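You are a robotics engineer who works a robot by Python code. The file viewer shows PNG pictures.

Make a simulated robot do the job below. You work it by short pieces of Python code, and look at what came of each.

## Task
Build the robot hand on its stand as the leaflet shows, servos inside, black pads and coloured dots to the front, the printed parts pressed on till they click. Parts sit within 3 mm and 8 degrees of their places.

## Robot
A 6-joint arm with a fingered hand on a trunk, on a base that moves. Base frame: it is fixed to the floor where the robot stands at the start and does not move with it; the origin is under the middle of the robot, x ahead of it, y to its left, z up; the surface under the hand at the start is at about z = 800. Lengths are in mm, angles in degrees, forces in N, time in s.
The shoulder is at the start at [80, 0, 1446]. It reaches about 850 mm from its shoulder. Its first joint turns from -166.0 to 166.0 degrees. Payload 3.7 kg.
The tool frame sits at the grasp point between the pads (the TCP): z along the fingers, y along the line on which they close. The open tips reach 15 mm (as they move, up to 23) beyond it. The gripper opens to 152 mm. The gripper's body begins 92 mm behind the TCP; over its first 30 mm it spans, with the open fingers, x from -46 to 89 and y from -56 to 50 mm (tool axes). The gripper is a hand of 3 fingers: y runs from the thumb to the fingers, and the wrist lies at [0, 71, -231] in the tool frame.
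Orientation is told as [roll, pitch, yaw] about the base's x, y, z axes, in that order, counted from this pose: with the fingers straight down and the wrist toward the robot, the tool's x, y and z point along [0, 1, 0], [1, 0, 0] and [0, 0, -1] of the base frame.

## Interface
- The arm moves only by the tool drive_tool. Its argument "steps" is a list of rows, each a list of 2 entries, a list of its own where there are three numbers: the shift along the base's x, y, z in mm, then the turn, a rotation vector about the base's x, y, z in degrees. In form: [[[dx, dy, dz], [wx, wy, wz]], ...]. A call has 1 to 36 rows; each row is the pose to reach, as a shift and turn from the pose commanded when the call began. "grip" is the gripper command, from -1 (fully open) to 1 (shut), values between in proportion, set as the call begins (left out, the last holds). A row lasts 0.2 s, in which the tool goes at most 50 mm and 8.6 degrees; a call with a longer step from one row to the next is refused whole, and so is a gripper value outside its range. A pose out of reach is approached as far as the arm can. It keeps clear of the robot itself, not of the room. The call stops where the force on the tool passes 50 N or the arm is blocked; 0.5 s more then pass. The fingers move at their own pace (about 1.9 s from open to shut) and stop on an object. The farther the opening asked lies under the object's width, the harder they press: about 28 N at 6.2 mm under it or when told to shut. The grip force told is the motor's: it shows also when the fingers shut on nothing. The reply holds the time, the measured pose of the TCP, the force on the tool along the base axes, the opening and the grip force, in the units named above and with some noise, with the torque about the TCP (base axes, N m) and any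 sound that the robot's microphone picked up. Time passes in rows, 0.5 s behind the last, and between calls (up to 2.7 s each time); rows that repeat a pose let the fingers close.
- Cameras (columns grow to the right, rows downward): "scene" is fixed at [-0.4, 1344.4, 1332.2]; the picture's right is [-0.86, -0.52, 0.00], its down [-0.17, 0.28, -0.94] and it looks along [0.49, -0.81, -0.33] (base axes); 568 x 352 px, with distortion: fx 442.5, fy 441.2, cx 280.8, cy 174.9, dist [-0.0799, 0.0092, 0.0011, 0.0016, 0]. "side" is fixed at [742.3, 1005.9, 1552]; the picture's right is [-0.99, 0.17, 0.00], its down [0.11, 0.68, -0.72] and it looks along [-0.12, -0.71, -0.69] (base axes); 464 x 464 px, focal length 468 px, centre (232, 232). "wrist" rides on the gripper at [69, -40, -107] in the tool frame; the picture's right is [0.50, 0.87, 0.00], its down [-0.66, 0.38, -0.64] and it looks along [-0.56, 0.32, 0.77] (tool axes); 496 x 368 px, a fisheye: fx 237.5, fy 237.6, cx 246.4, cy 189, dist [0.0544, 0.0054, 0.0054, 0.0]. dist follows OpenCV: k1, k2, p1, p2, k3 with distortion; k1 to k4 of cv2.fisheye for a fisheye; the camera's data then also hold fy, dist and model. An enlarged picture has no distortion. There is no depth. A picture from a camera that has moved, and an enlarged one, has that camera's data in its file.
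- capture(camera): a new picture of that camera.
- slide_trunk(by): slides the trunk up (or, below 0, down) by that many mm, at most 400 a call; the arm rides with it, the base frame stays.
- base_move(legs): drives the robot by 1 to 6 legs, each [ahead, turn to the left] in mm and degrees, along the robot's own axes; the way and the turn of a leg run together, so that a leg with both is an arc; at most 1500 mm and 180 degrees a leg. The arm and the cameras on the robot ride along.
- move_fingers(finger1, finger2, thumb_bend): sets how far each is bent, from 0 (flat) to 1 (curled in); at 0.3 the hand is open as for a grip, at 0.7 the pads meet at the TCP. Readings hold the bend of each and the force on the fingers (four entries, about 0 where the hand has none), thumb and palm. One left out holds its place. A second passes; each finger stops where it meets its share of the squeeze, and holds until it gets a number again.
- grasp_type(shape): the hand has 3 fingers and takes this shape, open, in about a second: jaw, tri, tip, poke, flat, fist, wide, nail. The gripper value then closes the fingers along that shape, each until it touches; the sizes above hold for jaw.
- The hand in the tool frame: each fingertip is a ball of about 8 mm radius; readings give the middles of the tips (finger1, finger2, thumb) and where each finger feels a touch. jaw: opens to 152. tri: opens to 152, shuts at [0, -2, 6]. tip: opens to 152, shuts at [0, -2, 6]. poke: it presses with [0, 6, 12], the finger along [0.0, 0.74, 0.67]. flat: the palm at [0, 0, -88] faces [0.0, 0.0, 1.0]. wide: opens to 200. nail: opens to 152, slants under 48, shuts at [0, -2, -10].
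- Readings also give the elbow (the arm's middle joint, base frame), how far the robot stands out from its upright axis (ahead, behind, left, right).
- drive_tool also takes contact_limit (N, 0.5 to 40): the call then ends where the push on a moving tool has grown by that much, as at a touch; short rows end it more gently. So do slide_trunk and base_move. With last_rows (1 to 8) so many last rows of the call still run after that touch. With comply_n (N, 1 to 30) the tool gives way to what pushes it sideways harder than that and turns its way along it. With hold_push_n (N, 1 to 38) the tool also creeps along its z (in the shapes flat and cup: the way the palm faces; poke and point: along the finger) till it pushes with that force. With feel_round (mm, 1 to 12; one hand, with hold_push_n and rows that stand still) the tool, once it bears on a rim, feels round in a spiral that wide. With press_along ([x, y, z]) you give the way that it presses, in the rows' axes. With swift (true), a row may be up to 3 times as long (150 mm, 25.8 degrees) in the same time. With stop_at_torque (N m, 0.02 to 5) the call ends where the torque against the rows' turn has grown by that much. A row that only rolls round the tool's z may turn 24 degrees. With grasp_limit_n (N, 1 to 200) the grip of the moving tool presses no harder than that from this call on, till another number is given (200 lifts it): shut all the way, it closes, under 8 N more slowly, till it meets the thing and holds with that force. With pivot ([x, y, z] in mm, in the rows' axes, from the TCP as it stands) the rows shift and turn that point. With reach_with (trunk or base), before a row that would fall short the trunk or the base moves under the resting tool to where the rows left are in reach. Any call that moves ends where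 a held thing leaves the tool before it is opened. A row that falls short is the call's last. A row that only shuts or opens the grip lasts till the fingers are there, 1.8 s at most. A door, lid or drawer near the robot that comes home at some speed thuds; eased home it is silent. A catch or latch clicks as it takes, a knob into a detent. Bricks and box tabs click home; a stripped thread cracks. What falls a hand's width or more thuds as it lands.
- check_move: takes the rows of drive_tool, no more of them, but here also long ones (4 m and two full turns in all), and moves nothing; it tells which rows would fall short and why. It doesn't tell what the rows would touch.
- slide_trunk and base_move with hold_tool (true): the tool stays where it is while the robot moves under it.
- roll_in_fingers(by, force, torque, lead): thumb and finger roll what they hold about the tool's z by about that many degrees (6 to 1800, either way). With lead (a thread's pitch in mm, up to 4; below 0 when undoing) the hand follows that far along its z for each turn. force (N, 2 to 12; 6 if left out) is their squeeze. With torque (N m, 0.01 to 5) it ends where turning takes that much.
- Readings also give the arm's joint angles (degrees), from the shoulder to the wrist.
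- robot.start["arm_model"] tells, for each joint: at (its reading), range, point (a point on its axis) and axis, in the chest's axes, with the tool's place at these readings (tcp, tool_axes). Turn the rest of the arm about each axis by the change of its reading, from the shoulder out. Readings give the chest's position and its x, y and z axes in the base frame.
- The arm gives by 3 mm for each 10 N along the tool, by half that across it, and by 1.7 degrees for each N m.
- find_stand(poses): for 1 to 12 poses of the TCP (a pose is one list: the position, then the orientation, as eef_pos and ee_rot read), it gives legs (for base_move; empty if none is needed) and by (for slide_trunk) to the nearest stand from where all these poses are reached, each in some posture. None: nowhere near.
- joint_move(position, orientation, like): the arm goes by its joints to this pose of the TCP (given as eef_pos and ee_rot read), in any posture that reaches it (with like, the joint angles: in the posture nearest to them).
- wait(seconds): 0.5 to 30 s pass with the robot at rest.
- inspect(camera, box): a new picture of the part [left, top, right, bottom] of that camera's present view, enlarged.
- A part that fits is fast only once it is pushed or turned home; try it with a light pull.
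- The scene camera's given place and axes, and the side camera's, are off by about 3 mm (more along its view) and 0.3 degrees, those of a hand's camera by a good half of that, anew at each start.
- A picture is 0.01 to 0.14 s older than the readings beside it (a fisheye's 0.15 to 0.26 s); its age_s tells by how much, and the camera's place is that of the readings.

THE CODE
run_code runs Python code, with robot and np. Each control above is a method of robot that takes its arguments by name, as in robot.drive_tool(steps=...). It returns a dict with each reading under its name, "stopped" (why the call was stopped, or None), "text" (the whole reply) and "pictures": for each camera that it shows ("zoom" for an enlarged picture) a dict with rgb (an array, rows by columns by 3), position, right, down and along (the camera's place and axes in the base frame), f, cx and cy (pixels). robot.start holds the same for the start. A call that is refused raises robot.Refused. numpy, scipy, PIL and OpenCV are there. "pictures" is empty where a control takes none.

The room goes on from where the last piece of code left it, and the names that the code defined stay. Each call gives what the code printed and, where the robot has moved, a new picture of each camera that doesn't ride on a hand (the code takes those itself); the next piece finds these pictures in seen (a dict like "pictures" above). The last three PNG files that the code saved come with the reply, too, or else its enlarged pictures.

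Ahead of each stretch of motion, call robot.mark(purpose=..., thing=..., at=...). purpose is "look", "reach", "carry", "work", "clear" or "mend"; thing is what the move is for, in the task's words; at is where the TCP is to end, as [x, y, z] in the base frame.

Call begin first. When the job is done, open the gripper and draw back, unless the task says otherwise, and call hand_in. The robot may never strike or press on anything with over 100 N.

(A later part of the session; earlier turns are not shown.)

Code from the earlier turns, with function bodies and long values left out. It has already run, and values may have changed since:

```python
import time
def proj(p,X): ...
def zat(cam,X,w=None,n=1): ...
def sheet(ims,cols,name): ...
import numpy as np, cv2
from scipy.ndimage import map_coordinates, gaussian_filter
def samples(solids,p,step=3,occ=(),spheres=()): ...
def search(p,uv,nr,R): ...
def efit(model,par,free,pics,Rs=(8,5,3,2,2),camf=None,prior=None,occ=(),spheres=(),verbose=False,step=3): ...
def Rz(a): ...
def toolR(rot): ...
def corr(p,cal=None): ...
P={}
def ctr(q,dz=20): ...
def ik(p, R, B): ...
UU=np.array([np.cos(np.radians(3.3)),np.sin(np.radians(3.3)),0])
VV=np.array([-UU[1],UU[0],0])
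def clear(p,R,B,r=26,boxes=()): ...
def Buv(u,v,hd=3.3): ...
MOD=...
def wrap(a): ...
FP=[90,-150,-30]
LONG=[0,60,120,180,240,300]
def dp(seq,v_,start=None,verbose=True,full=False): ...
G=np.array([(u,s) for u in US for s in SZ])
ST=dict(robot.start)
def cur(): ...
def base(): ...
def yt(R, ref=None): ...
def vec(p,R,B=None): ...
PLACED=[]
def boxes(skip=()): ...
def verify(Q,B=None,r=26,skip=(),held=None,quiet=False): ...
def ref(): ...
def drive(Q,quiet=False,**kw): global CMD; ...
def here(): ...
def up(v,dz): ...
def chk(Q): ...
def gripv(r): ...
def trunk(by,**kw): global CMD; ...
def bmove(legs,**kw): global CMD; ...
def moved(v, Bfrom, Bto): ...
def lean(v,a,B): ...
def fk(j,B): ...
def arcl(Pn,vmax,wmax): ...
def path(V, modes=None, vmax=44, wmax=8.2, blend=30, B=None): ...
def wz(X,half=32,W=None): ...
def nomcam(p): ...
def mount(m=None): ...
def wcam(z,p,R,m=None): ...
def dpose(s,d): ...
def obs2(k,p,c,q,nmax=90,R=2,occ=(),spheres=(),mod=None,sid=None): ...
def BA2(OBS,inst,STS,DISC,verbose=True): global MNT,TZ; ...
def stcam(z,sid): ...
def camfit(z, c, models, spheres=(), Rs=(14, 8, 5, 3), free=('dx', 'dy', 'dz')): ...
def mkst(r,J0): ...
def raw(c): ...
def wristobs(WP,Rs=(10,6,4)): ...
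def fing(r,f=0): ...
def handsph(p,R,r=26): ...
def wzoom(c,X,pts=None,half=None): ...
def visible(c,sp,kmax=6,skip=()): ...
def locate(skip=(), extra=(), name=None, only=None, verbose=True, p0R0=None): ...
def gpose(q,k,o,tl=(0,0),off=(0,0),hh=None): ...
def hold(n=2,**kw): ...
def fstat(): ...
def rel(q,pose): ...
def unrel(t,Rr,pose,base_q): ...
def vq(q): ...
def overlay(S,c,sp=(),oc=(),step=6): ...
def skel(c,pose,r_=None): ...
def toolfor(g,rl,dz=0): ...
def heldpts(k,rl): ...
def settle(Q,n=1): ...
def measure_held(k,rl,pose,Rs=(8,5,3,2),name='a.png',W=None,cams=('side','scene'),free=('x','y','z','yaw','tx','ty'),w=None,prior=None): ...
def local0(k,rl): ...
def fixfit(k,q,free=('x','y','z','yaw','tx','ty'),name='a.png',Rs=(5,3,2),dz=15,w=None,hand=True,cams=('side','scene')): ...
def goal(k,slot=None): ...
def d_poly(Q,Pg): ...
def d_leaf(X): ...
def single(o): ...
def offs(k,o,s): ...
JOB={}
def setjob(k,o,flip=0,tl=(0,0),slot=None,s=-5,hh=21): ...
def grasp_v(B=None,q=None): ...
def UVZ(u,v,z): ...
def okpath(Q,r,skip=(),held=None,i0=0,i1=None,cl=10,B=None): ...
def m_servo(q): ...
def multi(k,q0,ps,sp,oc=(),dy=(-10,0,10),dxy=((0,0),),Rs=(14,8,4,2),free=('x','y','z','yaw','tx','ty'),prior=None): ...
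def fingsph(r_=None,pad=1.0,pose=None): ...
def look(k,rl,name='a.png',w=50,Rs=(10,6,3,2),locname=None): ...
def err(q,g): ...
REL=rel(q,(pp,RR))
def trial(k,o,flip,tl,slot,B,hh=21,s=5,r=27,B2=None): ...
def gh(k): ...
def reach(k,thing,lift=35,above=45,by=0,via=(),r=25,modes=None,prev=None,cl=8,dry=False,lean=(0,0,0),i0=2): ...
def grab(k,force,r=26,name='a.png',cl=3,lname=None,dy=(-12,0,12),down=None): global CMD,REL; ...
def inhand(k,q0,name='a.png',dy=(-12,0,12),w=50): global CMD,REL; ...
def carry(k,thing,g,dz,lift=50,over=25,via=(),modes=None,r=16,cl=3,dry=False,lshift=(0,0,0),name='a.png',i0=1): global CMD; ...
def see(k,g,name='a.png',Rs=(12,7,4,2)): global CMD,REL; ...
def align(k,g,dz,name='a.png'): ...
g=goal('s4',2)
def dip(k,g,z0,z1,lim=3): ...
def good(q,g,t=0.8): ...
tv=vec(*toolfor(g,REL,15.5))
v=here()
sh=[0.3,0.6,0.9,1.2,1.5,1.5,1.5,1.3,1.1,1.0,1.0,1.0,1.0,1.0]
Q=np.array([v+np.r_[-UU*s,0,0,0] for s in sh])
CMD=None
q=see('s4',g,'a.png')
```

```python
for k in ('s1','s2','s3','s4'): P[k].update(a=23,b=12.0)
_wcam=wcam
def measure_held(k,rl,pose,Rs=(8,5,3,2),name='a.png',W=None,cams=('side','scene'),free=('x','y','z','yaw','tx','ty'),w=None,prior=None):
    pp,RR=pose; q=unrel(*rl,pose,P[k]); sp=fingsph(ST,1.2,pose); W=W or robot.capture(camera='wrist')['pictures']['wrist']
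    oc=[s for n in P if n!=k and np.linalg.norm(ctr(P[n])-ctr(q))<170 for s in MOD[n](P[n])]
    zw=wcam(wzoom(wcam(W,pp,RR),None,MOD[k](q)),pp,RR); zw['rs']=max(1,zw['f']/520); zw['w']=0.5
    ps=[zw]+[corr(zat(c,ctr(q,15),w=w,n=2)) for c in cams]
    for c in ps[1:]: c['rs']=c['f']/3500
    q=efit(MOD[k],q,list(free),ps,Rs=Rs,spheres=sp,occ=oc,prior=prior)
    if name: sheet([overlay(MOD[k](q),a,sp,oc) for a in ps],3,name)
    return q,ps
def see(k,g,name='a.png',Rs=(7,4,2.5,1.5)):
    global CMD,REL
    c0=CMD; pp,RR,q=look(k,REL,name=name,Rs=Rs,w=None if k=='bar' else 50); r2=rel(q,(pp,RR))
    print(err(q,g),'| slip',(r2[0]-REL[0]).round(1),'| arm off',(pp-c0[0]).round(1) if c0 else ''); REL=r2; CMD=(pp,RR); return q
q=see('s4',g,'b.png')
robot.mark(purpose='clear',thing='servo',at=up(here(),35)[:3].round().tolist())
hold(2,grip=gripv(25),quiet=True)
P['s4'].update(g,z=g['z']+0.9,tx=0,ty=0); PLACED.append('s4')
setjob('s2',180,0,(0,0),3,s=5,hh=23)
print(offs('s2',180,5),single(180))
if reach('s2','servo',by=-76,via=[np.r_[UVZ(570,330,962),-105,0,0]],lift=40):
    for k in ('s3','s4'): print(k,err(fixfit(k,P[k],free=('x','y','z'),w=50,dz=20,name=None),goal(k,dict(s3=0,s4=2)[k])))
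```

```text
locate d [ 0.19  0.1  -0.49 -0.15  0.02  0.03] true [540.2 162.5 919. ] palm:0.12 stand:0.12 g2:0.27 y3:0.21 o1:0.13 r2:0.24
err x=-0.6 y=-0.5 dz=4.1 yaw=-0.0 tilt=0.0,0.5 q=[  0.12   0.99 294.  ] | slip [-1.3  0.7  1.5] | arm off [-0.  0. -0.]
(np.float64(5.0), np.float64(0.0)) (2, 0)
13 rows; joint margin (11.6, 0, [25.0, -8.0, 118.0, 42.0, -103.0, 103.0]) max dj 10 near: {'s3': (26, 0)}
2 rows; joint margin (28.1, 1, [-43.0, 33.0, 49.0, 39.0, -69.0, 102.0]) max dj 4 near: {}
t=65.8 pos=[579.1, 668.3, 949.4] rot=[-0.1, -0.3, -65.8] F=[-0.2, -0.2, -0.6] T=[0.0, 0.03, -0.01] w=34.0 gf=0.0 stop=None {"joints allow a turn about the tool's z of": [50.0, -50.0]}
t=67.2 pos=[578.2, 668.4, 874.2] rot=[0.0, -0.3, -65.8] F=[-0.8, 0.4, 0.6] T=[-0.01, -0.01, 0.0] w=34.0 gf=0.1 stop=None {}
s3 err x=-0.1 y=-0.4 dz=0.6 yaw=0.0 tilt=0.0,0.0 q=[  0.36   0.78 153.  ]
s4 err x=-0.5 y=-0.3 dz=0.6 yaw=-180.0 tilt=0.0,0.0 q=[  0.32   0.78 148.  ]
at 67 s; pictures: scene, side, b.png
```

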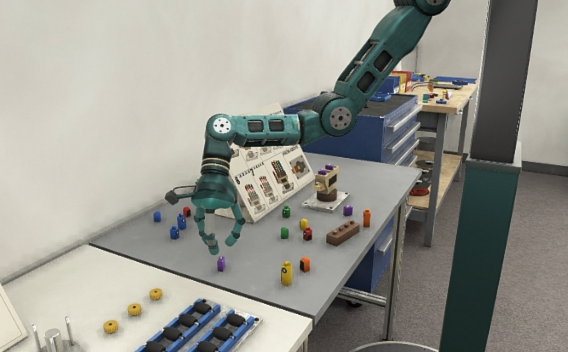

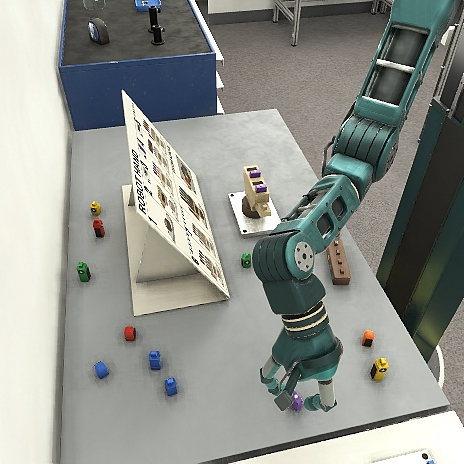

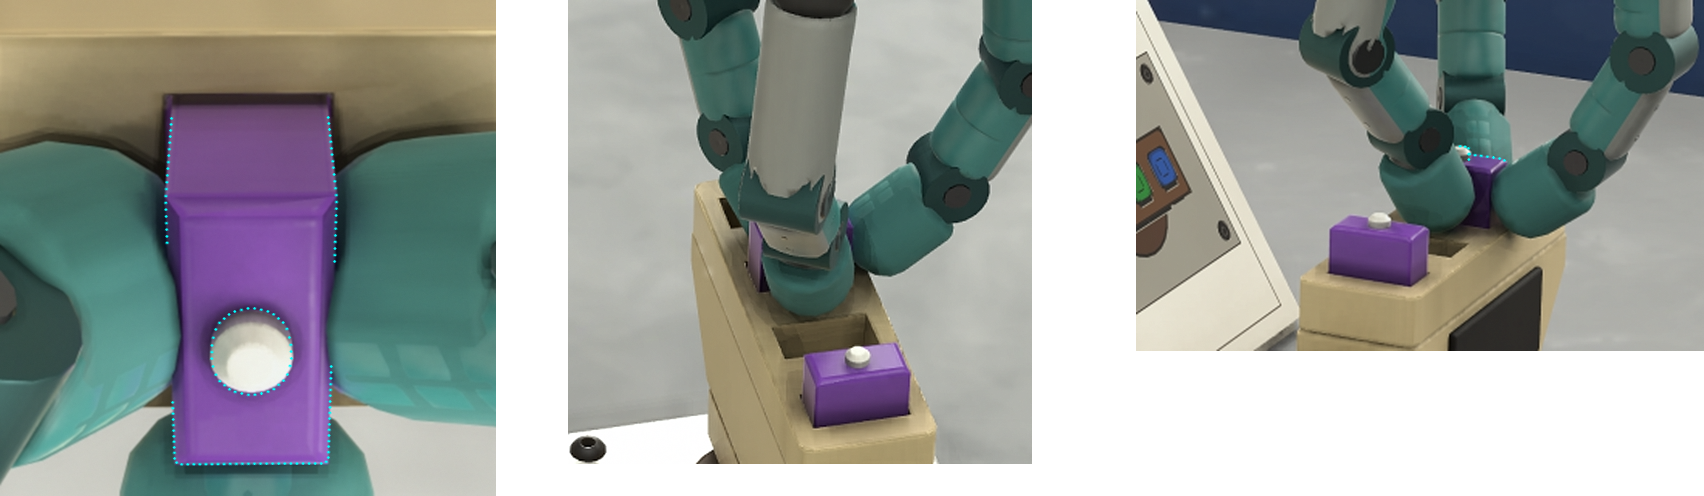

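```python
def inhand(k,q0,name='a.png',dy=(-12,0,12),w=50):
    global CMD,REL
    pp,RR,L=locate(skip=(k,),extra=local0(k,rel(q0,cur()))); W=L['W'] if L else robot.capture(camera='wrist')['pictures']['wrist']; sp=fingsph(ST,1,(pp,RR)); q0=dict(q0); q0.setdefault('tx',0); q0.setdefault('ty',0)
    oc=[s for n in P if n!=k and np.linalg.norm(ctr(P[n])-ctr(q0))<170 for s in MOD[n](P[n])]
    cams=[c for c in('side','scene') if not(c=='scene' and ctr(q0)@UU>860 and ctr(q0)@VV<230)]
    zw=wcam(wzoom(wcam(W,pp,RR),None,MOD[k](q0)),pp,RR); zw['rs']=max(1,zw['f']/520); zw['w']=0.5
    ps=[zw]+[corr(zat(c,ctr(q0,15),w=w,n=2)) for c in cams]
    for c in ps[1:]: c['rs']=c['f']/3500
    q=multi(k,q0,ps,sp,oc,dy=dy,Rs=(9,6,4,2.5,1.5),prior={'tx':(0,8),'ty':(0,8),'z':(q0['z']+1,3)})
    print('in hand:',err(q,q0)); REL=rel(q,(pp,RR)); CMD=(pp,RR); print('rel',REL[0].round(1))
    if name: sheet([overlay(MOD[k](q),a,sp,oc) for a in ps],3,name)
    return q
for k,sl in (('s3',0),('s4',2)): P[k]['z']=goal(k,sl)['z']+0.6
JOB['hh']=22.5
q=grab('s2',12)
```

```text
locate d [ 0.59  1.34 -1.79 -0.2   0.18 -0.13] true [578.8 669.7 872.4] s2:0.05 y1:0.12 o3:0.14 g3:0.12 r2:0.11 y3:0.10
part refit -0.0 -0.0 0.3 [  0.34   0.77 391.  ]
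6 rows; joint margin (26.2, 4, [-43.0, 33.0, 48.0, 40.0, -69.0, 101.0]) max dj 4 near: {}
t=68.6 pos=[576.7, 663.9, 829.9] rot=[-0.1, 0.2, -65.9] F=[-0.3, -0.7, 0.0] T=[-0.03, -0.03, 0.03] w=34.1 gf=0.0 stop=None {"joints allow a turn about the tool's z of": [50.0, -30.0]}
aim [576.27 667.22 828.61 -65.57   0.    -0.  ]
t=70.4 pos=[576.7, 663.9, 829.9] rot=[-0.1, 0.2, -65.9] F=[-0.1, 1.1, 0.0] T=[0.02, 0.01, 0.02] w=10.2 gf=11.9 stop=None {'mean force': [0.15, 0.01, -0.28], 'touch': [[7.0, 6.5, 6.1], [-4.4, 5.6, 5.7], [0.0, -4.4, 5.1]]}
tips [[12.1, 7.2, 6.6], [-10.8, 5.8, 6.0], [0.7, -11.1, 4.6]] r [14.1 12.3 11.1] ff [10.8, 10.9, 0.0, 0.0, 10.2, 0.0] bend [0.67, 0.68, 0.68] {'touch': [[7.0, 6.5, 6.1], [-4.4, 5.6, 5.7], [0.0, -4.4, 5.1]]}
locate d [-0.84  1.41 -0.75  0.01  0.01 -0.08] true [575.9 665.3 829.2] o3:0.11 g3:0.10
in hand: err x=0.7 y=-2.4 dz=2.8 yaw=-1.1 tilt=-8.6,-5.1 q=[  0.06   0.91 435.  ]
rel [ 0.9  6.  26.2]
at 70 s; pictures: scene, side, a.png
```

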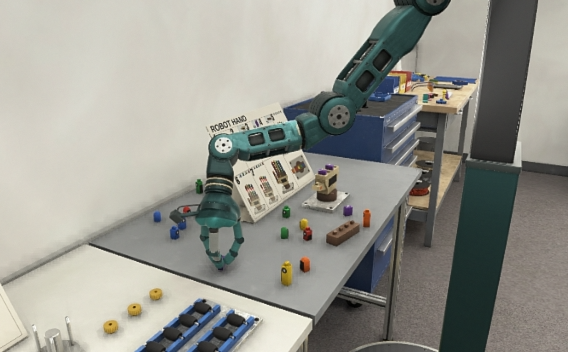

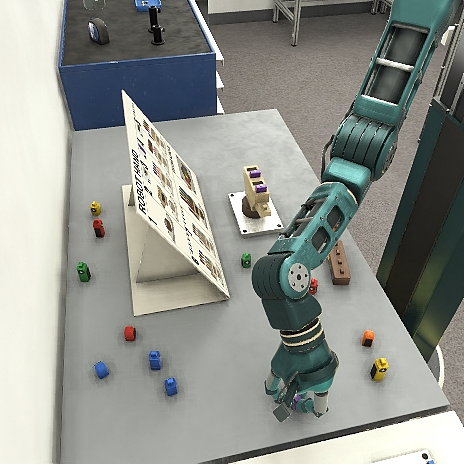

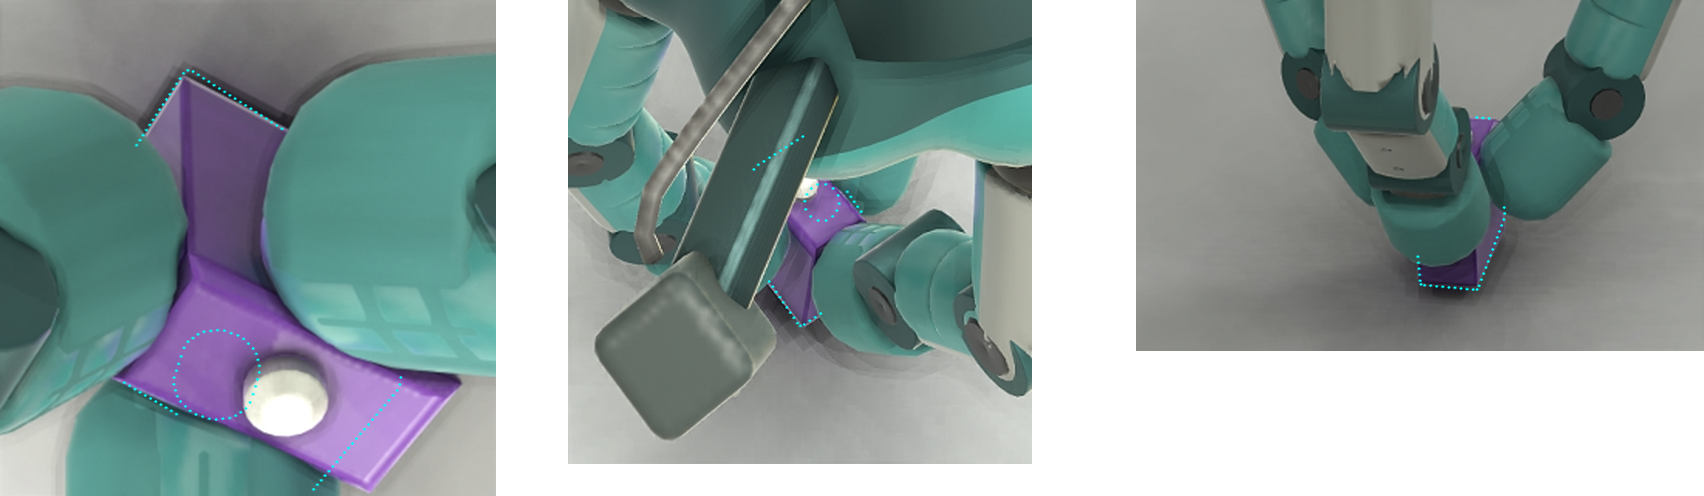

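```python
_fs=fingsph
def fingsph(r_=None,pad=1.0,pose=None):
    r_=r_ or ST; p,R=pose or (np.array(r_['eef_pos']),toolR(r_['ee_rot'])); return _fs(r_,pad,pose)
def camsph(pose):
    p,R=pose; return [(p+R@[76,-44,-116],17)]+[(p+R@np.array([76*t,-44*t,-118]),9) for t in (.55,.65,.75,.85)]
_samples=samples
def samples(solids,p,step=3,occ=(),spheres=()):
    if len(spheres)>60:
        hub=spheres[-3][0]; ax=spheres[-1][0]-hub
        if np.linalg.norm(p['position']-hub)>300 and HPOSE is not None: spheres=list(spheres)+camsph(HPOSE)
    return _samples(solids,p,step,occ,spheres)
def fingsph(r_=None,pad=1.0,pose=None):
    global HPOSE
    r_=r_ or ST; HPOSE=pose or (np.array(r_['eef_pos']),toolR(r_['ee_rot'])); return _fs(r_,pad,pose)
def score(k,q,ps,sp,oc):
    sc=0
    for c in ps:
        A,B_,T,uv,nr=samples(MOD[k](q),c,3,oc,sp); rs=c.get('rs',1)
        if len(A): m,w=search(c,uv,nr,2*rs); sc+=(np.sum(np.minimum(1,w*2)*(np.linalg.norm(m-uv,axis=1)<0.9*rs))-0.5*len(w))/rs
    return sc
def inhand(k,q0,name='a.png',dy=(-10,0,10),w=50):
    global CMD,REL
    pp,RR,L=locate(skip=(k,),extra=local0(k,rel(q0,cur()))); W=L['W'] if L else robot.capture(camera='wrist')['pictures']['wrist']; sp=fingsph(ST,1,(pp,RR)); q0=dict(q0); q0.setdefault('tx',0); q0.setdefault('ty',0)
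    oc=[s for n in P if n!=k and np.linalg.norm(ctr(P[n])-ctr(q0))<170 for s in MOD[n](P[n])]
    cams=[c for c in('side','scene') if not(c=='scene' and ctr(q0)@UU>860 and ctr(q0)@VV<230)]
    zw=wcam(wzoom(wcam(W,pp,RR),None,MOD[k](q0)),pp,RR); zw['rs']=max(1,zw['f']/520); zw['w']=0.5
    ps=[zw]+[corr(zat(c,ctr(q0,15),w=w,n=2)) for c in cams]
    for c in ps[1:]: c['rs']=c['f']/3500
    gv=grasp_v(q=q0); f,d=single(JOB['o']); sh=(pp-gv[:3])[:2]; dv=np.array([np.cos(np.radians(q0['yaw']+d)),np.sin(np.radians(q0['yaw']+d))])
    C=[]
    for a in dy:
        for e in (-2,0,2):
            s=dict(q0,yaw=q0['yaw']+a,x=q0['x']+sh[0]+e*dv[0],y=q0['y']+sh[1]+e*dv[1],z=q0['z']+1.5)
            s=efit(MOD[k],s,['x','y','z','yaw'],ps,Rs=(8,4),spheres=sp,occ=oc,prior={'z':(q0['z']+1.5,2)},step=5)
            s=efit(MOD[k],s,['x','y','z','yaw','tx','ty'],ps,Rs=(4,2),spheres=sp,occ=oc,prior={'tx':(0,8),'ty':(0,8),'z':(q0['z']+1.5,3)},step=4); C.append((score(k,s,ps,sp,oc),s))
    q=max(C,key=lambda t:t[0])[1]; q=efit(MOD[k],q,['x','y','z','yaw','tx','ty'],ps,Rs=(2,1.5),spheres=sp,occ=oc)
    print('in hand:',err(q,q0),'scores',np.round(sorted([c[0] for c in C])[::-1][:4])); REL=rel(q,(pp,RR)); CMD=(pp,RR); print('rel',REL[0].round(1))
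    if name: sheet([overlay(MOD[k](q),a,sp,oc) for a in ps],3,name)
    return q
t0=time.time(); q=inhand('s2',P['s2']); print(time.time()-t0)
```

```text
locate d [-0.83  1.39 -0.75  0.01  0.   -0.09] true [575.9 665.3 829.2] o3:0.10 g3:0.11
in hand: err x=0.3 y=-1.6 dz=1.7 yaw=-0.8 tilt=2.8,1.2 q=[  0.27   0.89 313.  ] scores [30. 30. 22. 22.]
rel [ 0.9  5.  27.3]
14.440874576568604
at 70 s; pictures: a.png
```

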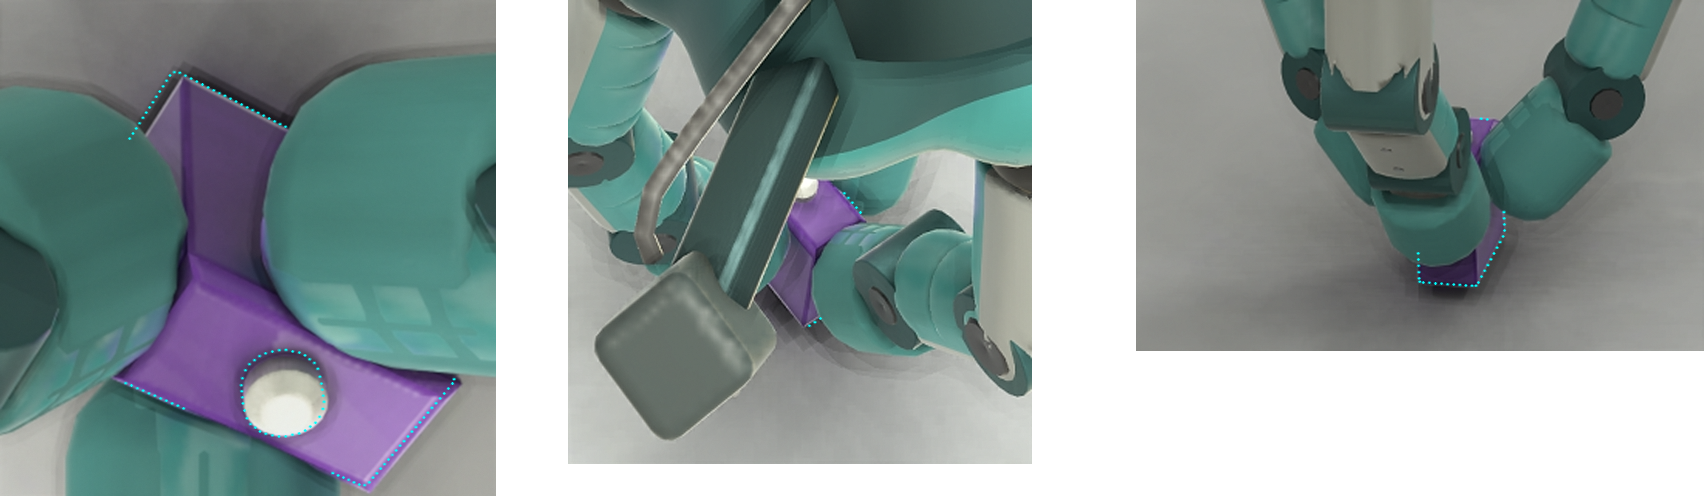

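```python
def labimg(p):
    if '_lab' not in p:
        L=cv2.cvtColor(p['rgb'].astype(np.float32)/255,cv2.COLOR_RGB2LAB)*np.array([0.5,1,1],np.float32)
        p['_lab']=gaussian_filter(L,(0.7,0.7,0))
    return p['_lab']
q=inhand('s2',P['s2'],name=None)
g=goal('s2',3); g['yaw']-=180
robot.mark(purpose='carry',thing='servo',at=toolfor(g,REL,8)[0].round().tolist())
trunk(76)
q=carry('s2','servo',g,14+4,lift=0,via=[np.r_[UVZ(585,330,975),-128,0,0],np.r_[UVZ(560,150,972),-165,0,0]],over=20,i0=0)
```

```text
locate d [-0.82  1.36 -0.76  0.02  0.01 -0.09] true [575.9 665.3 829.1] o3:0.10 g3:0.11
in hand: err x=0.7 y=-2.4 dz=1.9 yaw=-0.3 tilt=1.3,0.6 q=[  0.16   0.87 311.  ] scores [19. 16. 15. 14.]
rel [ 1.   5.9 27.1]
t=71.9 pos=[576.1, 664.4, 905.4] rot=[-0.1, 0.3, -65.9] F=[-0.6, -0.1, -0.9] T=[-0.03, 0.0, 0.02] w=9.5 gf=12.1 stop=None {'touch': [[6.9, 7.1, 5.8], [-4.8, 5.5, 6.8], [0.3, -5.3, 5.0]]}
18 rows; joint margin (21.5, 10, [16.0, -13.0, 125.0, 25.0, -82.0, 142.0]) max dj 14 near: {'s4': (3, 15), 'h_palm': (4, 15), 'h_s4': (12, 13), 'palm': (17, 15), 'h_s3': (25, 11)}
target [ 555.58  137.11  935.36 -177.05    0.01    1.18]
t=76.0 pos=[556.3, 136.4, 935.8] rot=[0.2, -0.9, -176.7] F=[-0.2, -0.4, -0.1] T=[0.01, 0.01, 0.0] w=10.1 gf=11.8 stop=None {'mean force': [0.32, 0.04, -0.03], 'touch': [[7.3, 7.2, 6.6], [-4.7, 6.1, 5.7], [-0.1, -4.7, 4.9]], "joints allow a turn about the tool's z of": [20.0, -70.0]}
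tips [[12.1, 7.2, 6.6], [-10.8, 5.8, 6.0], [0.7, -11.1, 4.6]] r [14.1 12.3 11.1] ff [11.1, 10.8, 0.0, 0.1, 8.6, 0.1] bend [0.67, 0.68, 0.68] {'touch': [[7.3, 7.2, 6.6], [-4.7, 6.1, 5.7], [-0.1, -4.7, 4.9]]}
locate d [-0.78  0.1   0.55 -0.01  0.18  0.  ] true [555.5 136.5 936.4] s3:0.06 stand:0.26 s1:0.21 o1:0.06 y3:0.10
err x=-0.4 y=-1.0 dz=19.1 yaw=0.6 tilt=-0.1,0.4 q=[  0.23   0.91 360.  ] | slip [ 0.2  0.4 -0.1] | arm off [-0.1 -0.6  1. ]
at 76 s; pictures: scene, side, a.png
```

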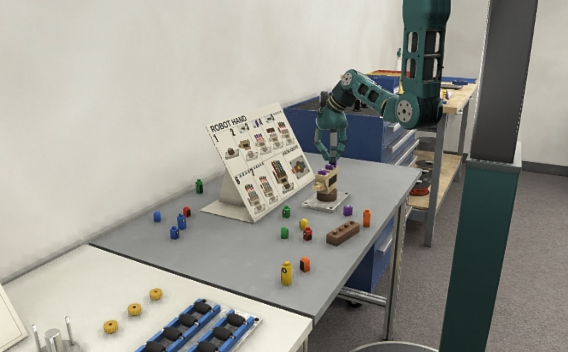

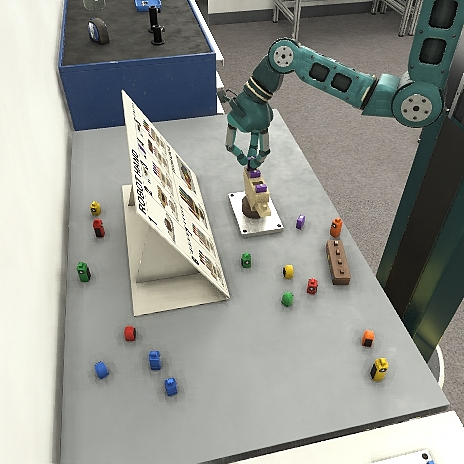

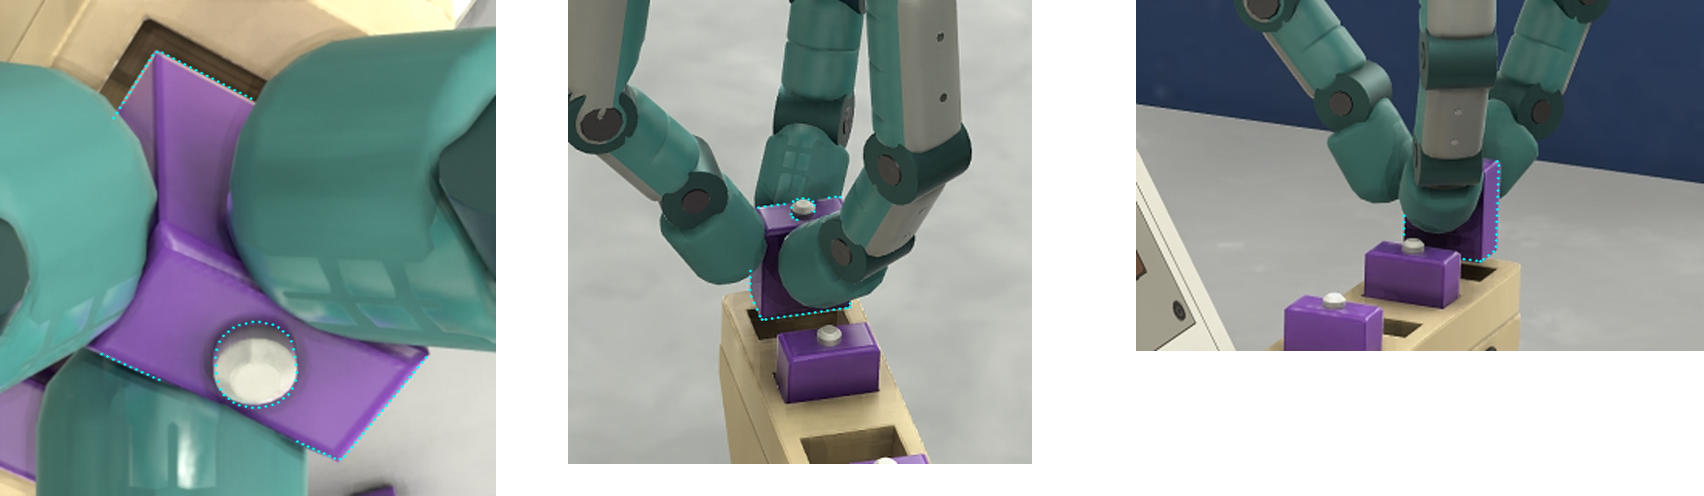

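```python
def visible(c,sp,kmax=6,skip=()):
    out=[]
    for k,q in P.items():
        if k in skip: continue
        u=proj(c,ctr(q,15))[0]; d=np.linalg.norm(ctr(q,15)-c['position'])
        if d>420 or not(15<u[0]<480 and 12<u[1]<300) or np.hypot(u[0]-246,u[1]-189)>235: continue
        if (np.array(ctr(q,15))@UU>860)!=(c['position']@UU>800) and min(ctr(q,15)@VV,c['position']@VV)<390: continue
        if k[0]=='s' and k!='stand' and 'bar' in PLACED: continue
        oc=[s for n in P if n!=k and n not in skip and np.linalg.norm(ctr(P[n])-ctr(q))<150 for s in MOD[n](P[n])]
        n1=len(samples(MOD[k](q),c,1,oc,sp)[0]); n0=len(samples(MOD[k](q),c,1)[0])
        if n1>40 and n1>(.1 if k in PLACED else .4)*n0: out.append((d,k,oc))
    return sorted(out,key=lambda t:t[0])[:kmax]
q=see('s2',g,None); q=align('s2',g,15.3)
```

```text
locate d [-0.82  0.29  0.51 -0.04  0.2   0.  ] true [555.5 136.7 936.3] s3:0.05 palm:0.13 stand:0.17 s1:0.20 o1:0.06 y3:0.15
err x=-0.4 y=-0.8 dz=19.2 yaw=0.6 tilt=-0.0,0.5 q=[  0.23   0.86 362.  ] | slip [ 0.  -0.1 -0.1] | arm off [-0.   0.2 -0. ]
locate d [-1.04  1.28  0.2  -0.18  0.13  0.02] true [555.5 138.3 931.5] s3:0.05 palm:0.07 stand:0.10 s1:0.08 o1:0.07
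err x=-0.5 y=0.2 dz=14.5 yaw=-0.3 tilt=-1.8,0.7 q=[  0.28   0.87 243.  ] | slip [ 0.7  0.3 -0.2] | arm off [-0.2  0.8 -1. ]
at 77 s; pictures: scene, side, a.png
```

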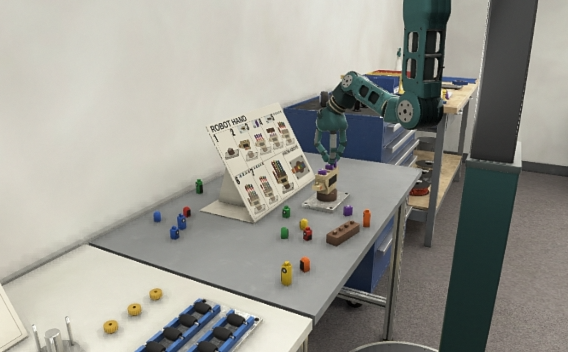

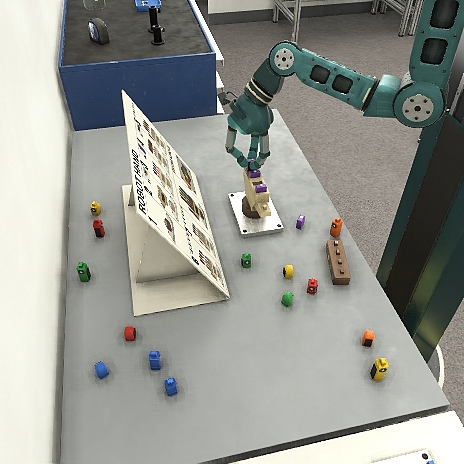

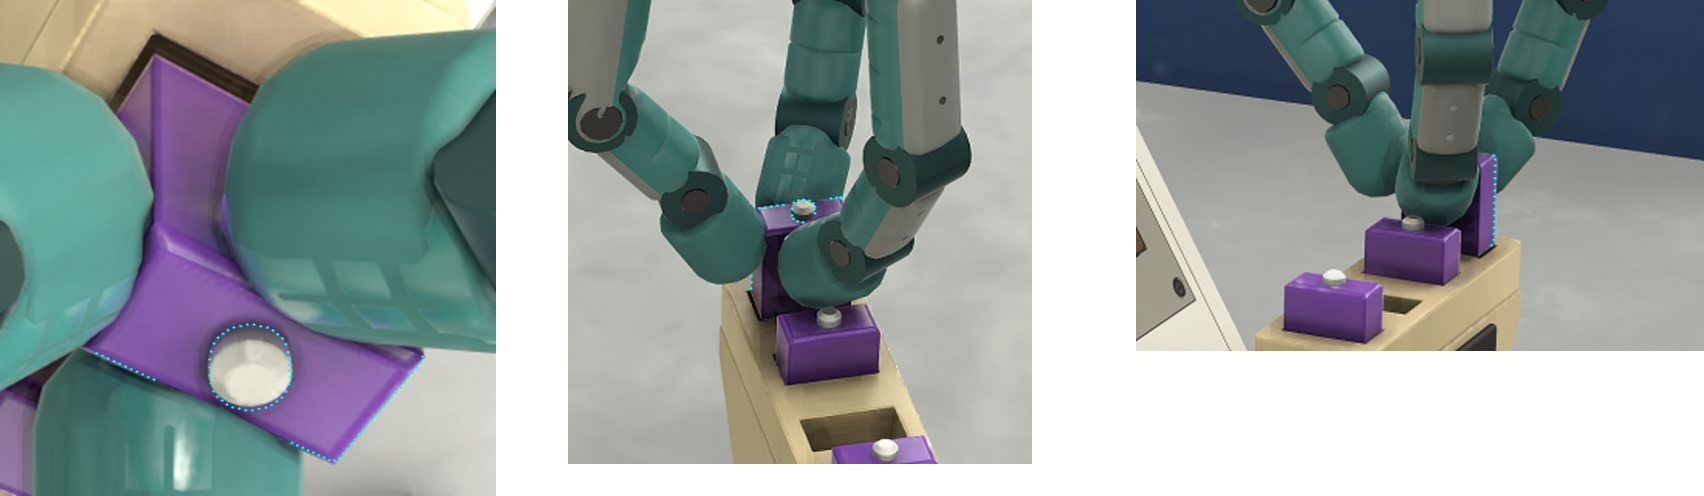

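```python
v=here(); sh=[0.3,0.6,0.8,0.8,0.7,0.6,0.6,0.6,0.6,0.6]
Q=np.array([v+np.r_[-VV*s,0,0,0] for s in sh])
robot.mark(purpose='work',thing='servo',at=toolfor(g,REL,9)[0].round().tolist())
r=drive(Q,hold_push_n=2,press_along=[0,0,-1]); CMD=None; fstat(); q=see('s2',g,'a.png')
```

```text
t=79.6 pos=[556.9, 137.5, 924.9] rot=[-0.1, -0.6, -177.5] F=[0.0, -0.3, -0.8] T=[-0.02, 0.01, 0.0] w=10.7 gf=11.7 stop=None {'mean force': [-0.1, 0.22, -0.32], 'touch': [[6.6, 7.0, 5.0], [-5.1, 6.4, 6.2], [-0.2, -5.2, 5.2]], "joints allow a turn about the tool's z of": [20.0, -70.0]}
tips [[11.8, 6.6, 4.2], [-10.8, 5.8, 6.0], [0.7, -11.1, 4.6]] r [13.5 12.3 11.1] ff [11.8, 11.3, 0.1, 0.0, 8.6, 0.0] bend [0.67, 0.68, 0.68] {'touch': [[6.6, 7.0, 5.0], [-5.1, 6.4, 6.2], [-0.2, -5.2, 5.2]]}
locate d [-0.98 -0.41  0.02 -0.21  0.14  0.01] true [555.9 137.1 924.9] s3:0.05 palm:0.09 stand:0.11 s1:0.08 g2:0.24 o1:0.08
err x=0.2 y=-1.0 dz=7.9 yaw=-0.4 tilt=-2.2,-0.0 q=[  0.25   0.84 214.  ] | slip [ 0.  -0.2 -0. ] | arm off
at 80 s; pictures: scene, side, a.png
```

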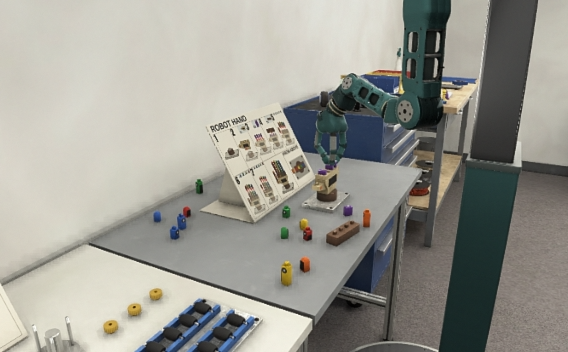

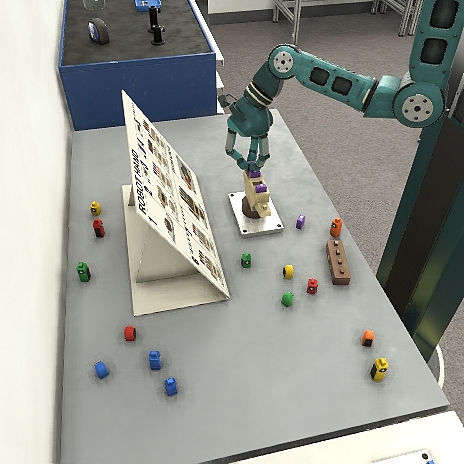

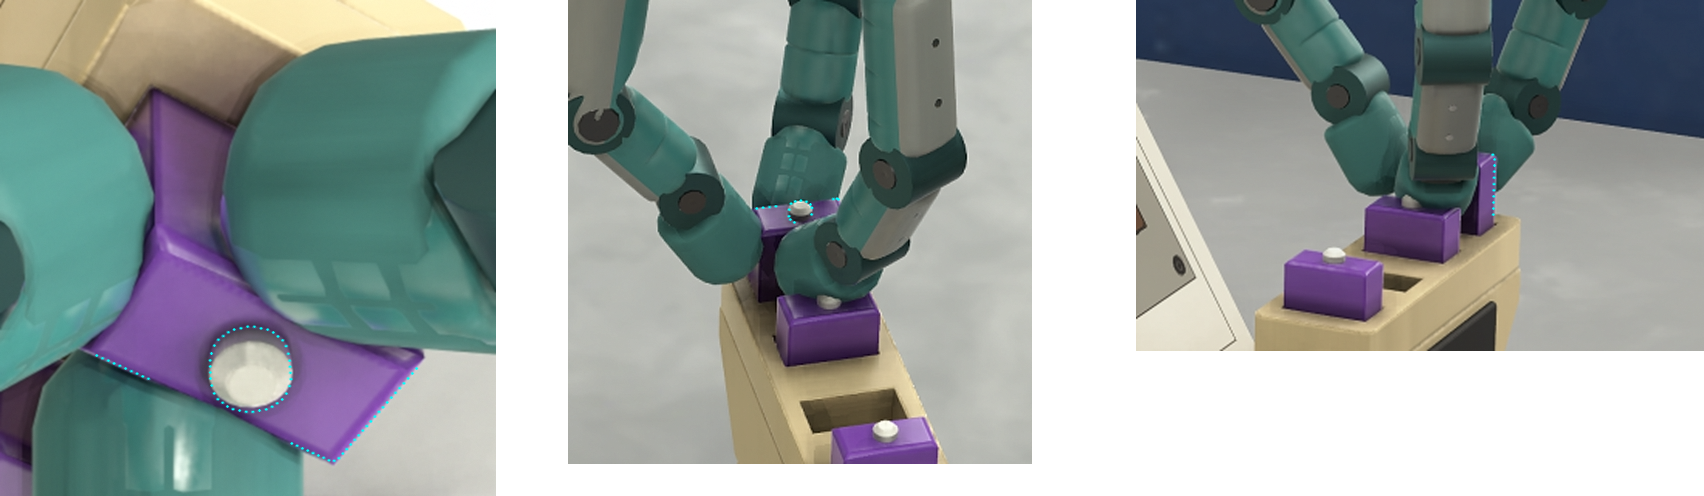

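```python
v=here(); robot.mark(purpose='clear',thing='servo',at=up(v,8)[:3].round().tolist())
drive(np.array([up(v,d) for d in (0,0.5,2.5,5,8)]),grip=gripv(19)); fstat()
P['s2'].update(g,z=g['z']+0.6,tx=0,ty=0); PLACED.append('s2')
print(err(fixfit('s2',P['s2'],free=('z',),w=50,dz=20,Rs=(9,5,2)),g))
CACHE={}
st0=[(np.where((G[:,0]==220)&(G[:,1]==1474),0,1e6),-177,[[] for _ in G])]
c,pa=dp([('s1',LONG,925,1),('bar',LONG,925,None),('o1',FP,940,None)],245,st0); print(c); [print('   ',x) for x in pa]
for k,opts,top,sl in [('s1',LONG,925,1),('bar',LONG,925,None),('o1',FP,940,None)]:
    for op in CACHE[(k,tuple(opts),245,top,sl)]:
        m=G[:,1]==1474; print(k,op['o'],op['flip'],round(op['py']),round(op['gy']),'pick u',G[op['pm']&m][:,0][[0,-1]] if (op['pm']&m).any() else None,'place u',G[op['gm']&m][:,0][[0,-1]] if (op['gm']&m).any() else None)
```

```text
t=81.9 pos=[556.0, 136.7, 932.7] rot=[-0.1, -0.6, -177.5] F=[0.7, -0.2, 0.4] T=[0.01, 0.02, 0.01] w=20.6 gf=0.0 stop=None {"joints allow a turn about the tool's z of": [20.0, -70.0]}
tips [[16.1, 9.7, 5.6], [-19.4, 10.9, 6.6], [-0.2, -17.6, 5.6]] r [18.8 22.3 17.6] ff [0.0, 0.3, 0.0, 0.0, 0.0, 0.1] bend [0.65, 0.63, 0.65] {}
err x=0.0 y=0.0 dz=1.0 yaw=0.0 tilt=0.0,0.0 q=[ 0.78  0.42 55.  ]
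35.29406603001429
    ('s1', 1, 60, 0, (0, 0), 112, (40, 1474), -117, (40, 1474))
    ('bar', None, 240, 0, (0, 0), -130, (40, 1474), 63, (40, 1474))
    ('o1', None, -30, 0, (0, 0), -92, (40, 1474), 153, (40, 1474))
s1 60 0 112 -117 pick u [-60. 395.] place u [-20. 260.]
s1 240 180 112 63 pick u [-60. 395.] place u [20. 40.]
bar 0 0 -10 -177 pick u [380. 395.] place u [-80. 395.]
bar 240 0 -130 63 pick u [-120.  380.] place u [20. 40.]
bar 300 0 -70 123 pick u [-40. 395.] place u [-60. 240.]
o1 90 0 28 -87 pick u [380. 395.] place u [  0. 120.]
o1 -30 0 -92 153 pick u [-120.  380.] place u [-80. 200.]
at 82 s; pictures: scene, side, a.png
```

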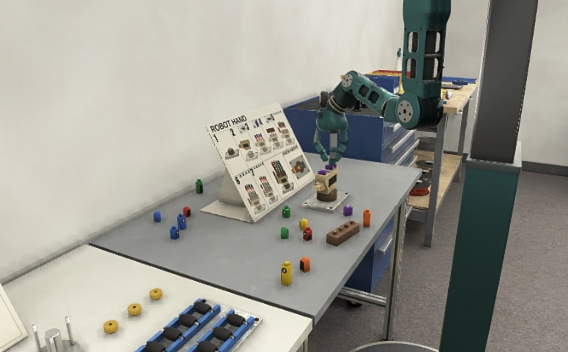

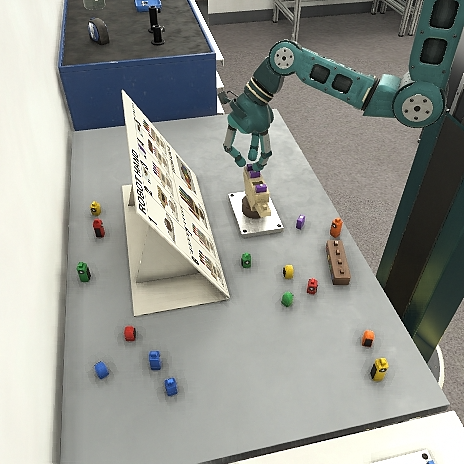

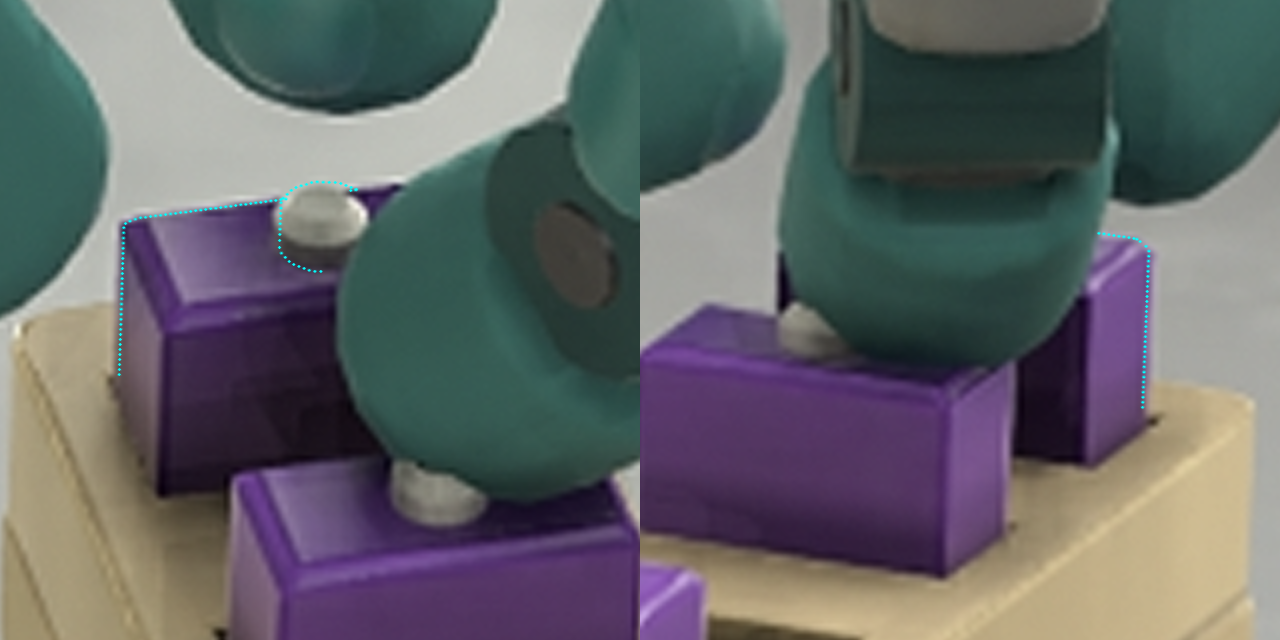

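```python
def trial2(k,o,B,hh,s,slot=None,gflip=0,tl=(0,0),r=26,dz=20):
    p,R=gpose(P[k],k,o,tl,offs(k,o,s),hh); kk,c=clear(p,R,B,r,boxes((k,))); n=min((v,n) for n,v in c.items()); k1=ik(p+[0,0,45],R,B)
    g=goal(k,slot); g['yaw']+=gflip; p2,R2=gpose(g,k,o,tl,offs(k,o,s),hh); k2,c2=clear(p2+[0,0,dz],R2,B,r); k3=ik(p2,R2,B)
    return f"{k} o={o} pick yaw {yt(R)[0]:.0f} mg {min(kk['mg'],k1['mg']):.0f} near {n[0]:.0f} {n[1]} | place yaw {yt(R2)[0]:.0f} mg {min(k2['mg'],k3['mg']):.0f} col {c2['col']:.0f}"
for u_ in (40,80,120):
    B=(*Buv(u_,245,3.7),1476); print('u',u_)
    for o,gf in ((240,180),(180,180),(0,0),(60,0),(60,180)): print('  ',trial2('s1',o,B,22.5,5,1,gf))
    for o in (300,240,60): print('  ',trial2('bar',o,B,14,-10,r=45))
    for o in (-30,90): print('  ',trial2('o1',o,B,34,0))
```

```text
u 40
   s1 o=240 pick yaw -68 mg 6 near 8 palm | place yaw -117 mg 26 col 156
   s1 o=180 pick yaw -128 mg 41 near -2 s3 | place yaw -177 mg 6 col 141
   s1 o=0 pick yaw 52 mg 2 near 8 palm | place yaw -177 mg 6 col 141
   s1 o=60 pick yaw 112 mg 33 near 18 o1 | place yaw -117 mg 26 col 156
   s1 o=60 pick yaw 112 mg 33 near 18 o1 | place yaw 63 mg 9 col 185
   bar o=300 pick yaw -70 mg 19 near 33 o1 | place yaw 123 mg 39 col 156
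   bar o=240 pick yaw -130 mg 37 near 13 r2 | place yaw 63 mg 7 col 178
   bar o=60 pick yaw 50 mg -6 near 33 o1 | place yaw -117 mg 26 col 163
   o1 o=-30 pick yaw -92 mg 17 near 7 bar | place yaw 153 mg 26 col 141
   o1 o=90 pick yaw 28 mg -15 near 4 bar | place yaw -87 mg 14 col 169
u 80
   s1 o=240 pick yaw -68 mg 3 near 8 palm | place yaw -117 mg 22 col 141
   s1 o=180 pick yaw -128 mg 39 near -2 s3 | place yaw -177 mg 8 col 126
   s1 o=0 pick yaw 52 mg -1 near 8 palm | place yaw -177 mg 8 col 126
   s1 o=60 pick yaw 112 mg 31 near 18 o1 | place yaw -117 mg 22 col 141
   s1 o=60 pick yaw 112 mg 31 near 18 o1 | place yaw 63 mg 4 col 167
   bar o=300 pick yaw -70 mg 19 near 33 o1 | place yaw 123 mg 36 col 140
   bar o=240 pick yaw -130 mg 35 near 13 r2 | place yaw 63 mg 3 col 160
   bar o=60 pick yaw 50 mg -10 near 33 o1 | place yaw -117 mg 21 col 148
   o1 o=-30 pick yaw -92 mg 16 near 7 bar | place yaw 153 mg 25 col 124
   o1 o=90 pick yaw 28 mg -16 near 4 bar | place yaw -87 mg 9 col 152
u 120
   s1 o=240 pick yaw -68 mg 0 near 8 palm | place yaw -117 mg 18 col 126
   s1 o=180 pick yaw -128 mg 37 near -2 s3 | place yaw -177 mg 9 col 110
   s1 o=0 pick yaw 52 mg -2 near 8 palm | place yaw -177 mg 9 col 110
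   s1 o=60 pick yaw 112 mg 31 near 18 o1 | place yaw -117 mg 18 col 126
   s1 o=60 pick yaw 112 mg 31 near 18 o1 | place yaw 63 mg 1 col 150
   bar o=300 pick yaw -70 mg 20 near 33 o1 | place yaw 123 mg 35 col 123
   bar o=240 pick yaw -130 mg 33 near 13 r2 | place yaw 63 mg 0 col 144
   bar o=60 pick yaw 50 mg -12 near 33 o1 | place yaw -117 mg 18 col 133
   o1 o=-30 pick yaw -92 mg 15 near 7 bar | place yaw 153 mg 25 col 108
   o1 o=90 pick yaw 28 mg -17 near 4 bar | place yaw -87 mg 6 col 136
at 82 s; pictures: none, as the robot has not moved
```

```python
setjob('s1',240,0,(0,0),1,s=5,hh=22.8); gv=grasp_v((*Buv(45,245,3.7),1476))
robot.mark(purpose='reach',thing='servo',at=gv[:3].round().tolist())
B=base(); B2=(*(np.array(B[:2])-175*Rz(B[2])[:2,0]),B[2],B[3])
h0=here(); v1=moved(gv+[0,0,125,0,0,0],B2,B); v1[:3]-=UU*15; print(v1)
Q=path([h0,up(h0,25),v1],blend=30)
ok=okpath(Q,20,i0=2,cl=8)
for t in (.25,.5,.75,1): Bt=(*(np.array(B[:2])-175*t*Rz(B[2])[:2,0]),B[2],B[3]); verify([moved(v1,B,Bt)],Bt,r=20)
```

```text
[606.06 243.08 953.91 -67.95   0.     0.  ]
14 rows; joint margin (-9.9, 13, [17.0, 11.0, 95.0, 40.0, -125.0, 72.0]) max dj 6 near: {'s2': (23, 0), 's4': (23, 0), 's3': (25, 7)}
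would fall short: row 13, 14, 15, 16 (row 13: joint 5 at its end (1 is at the shoulder); short by 9.0 mm and 10.0 degrees; no clear posture reaches the last pose from here; it does with the base -100.0 mm ahead and 0.0 to the left; it does with the tool turned by [-6.0, -14.0, 0.0] degrees about the base axes; with reach_with the robot looks for a place from which the rows are in reach)
1 rows; joint margin (-9.9, 0, [17.0, 11.0, 95.0, 40.0, -125.0, 72.0]) max dj 0 near: {'s3': (20, 0)}
1 rows; joint margin (-9.9, 0, [17.0, 11.0, 95.0, 40.0, -125.0, 72.0]) max dj 0 near: {'s3': (22, 0)}
1 rows; joint margin (-9.9, 0, [17.0, 11.0, 95.0, 40.0, -125.0, 72.0]) max dj 0 near: {}
1 rows; joint margin (-9.9, 0, [17.0, 11.0, 95.0, 40.0, -125.0, 72.0]) max dj 0 near: {}
at 82 s; pictures: scene, side
```

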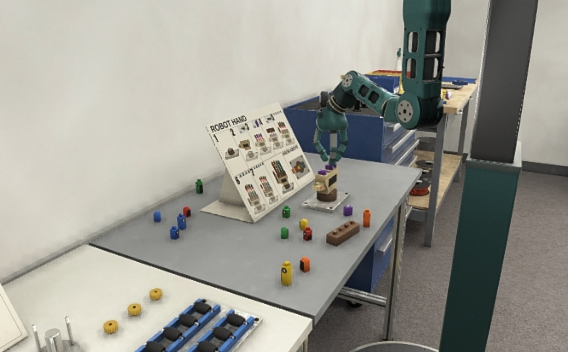

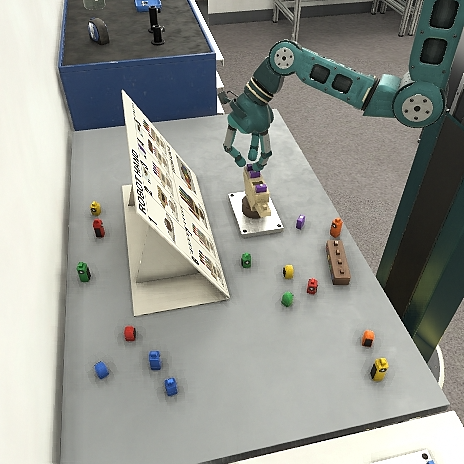

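```python
Q=path([h0,up(h0,18)]); drive(Q,quiet=True)
bmove([[-175,0]])
if reach('s1','servo',lift=0,modes='J',r=20,cl=6):
    q=grab('s1',12)
```

```text
t=84.6 pos=[381.1, 124.7, 948.5] rot=[0.0, -0.7, -177.5] F=[-0.3, -0.9, 0.1] T=[0.05, 0.01, -0.03] w=21.2 gf=0.0 stop=None {}
base [  28.   244.6    3.7 1476.2] uv [ 42. 243.]
18 rows; joint margin (5.9, 17, [16.0, 14.0, 73.0, 34.0, -109.0, 60.0]) max dj 6 near: {'palm': (14, 15), 's3': (15, 17), 'ledge': (26, 15)}
2 rows; joint margin (12.5, 0, [16.0, 15.0, 64.0, 33.0, -102.0, 56.0]) max dj 4 near: {'palm': (8, 1), 'ledge': (13, 1), 'stand': (13, 1), 's3': (14, 0), 'o1': (29, 1)}
t=88.2 pos=[443.9, 234.4, 875.6] rot=[-0.1, 0.0, -68.2] F=[0.9, -0.1, 0.2] T=[-0.01, -0.01, 0.0] w=21.2 gf=0.0 stop=None {'mean force': [-0.39, 0.32, -0.2], "joints allow a turn about the tool's z of": [110.0, -10.0]}
locate d [-0.92  0.68 -0.76 -0.14  0.28  0.11] true [443.  235.1 874.8] s3:0.19 s4:0.11 s1:0.03 palm:0.39 s2:0.23 bar:0.12
part refit 0.0 0.0 0.2 [  0.3    0.82 387.  ]
6 rows; joint margin (7.2, 0, [16.0, 14.0, 71.0, 34.0, -108.0, 60.0]) max dj 5 near: {'palm': (8, 5), 'ledge': (13, 5), 'stand': (13, 5), 's3': (14, 2), 'o1': (28, 4)}
t=89.6 pos=[447.0, 231.4, 829.7] rot=[0.2, 0.1, -67.6] F=[-0.9, 0.1, 0.1] T=[0.0, -0.01, -0.02] w=35.3 gf=0.0 stop=None {"joints allow a turn about the tool's z of": [110.0, -240.0]}
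aim [446.43 232.66 828.91 -67.71   0.    -0.  ]
t=91.8 pos=[447.3, 231.3, 830.0] rot=[0.3, 0.1, -67.6] F=[0.4, 0.0, 0.3] T=[-0.01, -0.01, -0.06] w=8.9 gf=9.8 stop=None {'mean force': [-0.28, 0.0, 0.19], 'touch': [[11.4, 2.7, 5.5], [-6.1, 2.4, 5.8], [3.6, -6.9, 6.3]]}
tips [[13.7, 7.7, 5.6], [-10.4, 5.7, 5.4], [0.2, -11.4, 5.6]] r [15.7 11.9 11.4] ff [7.9, 6.7, 0.0, 0.0, 8.0, 0.1] bend [0.66, 0.69, 0.68] {'touch': [[11.4, 2.7, 5.5], [-6.1, 2.4, 5.8], [3.6, -6.9, 6.3]]}
locate d [-1.13  0.7  -1.64 -0.01  0.02  0.04] true [446.2 232.  828.4] palm:0.24
in hand: err x=1.4 y=-1.6 dz=1.4 yaw=0.7 tilt=-1.3,3.5 q=[  0.15   0.97 511.  ] scores [98. 97. 76. 76.]
rel [ 5.4 -0.9 26.9]
at 92 s; pictures: scene, side, a.png
```

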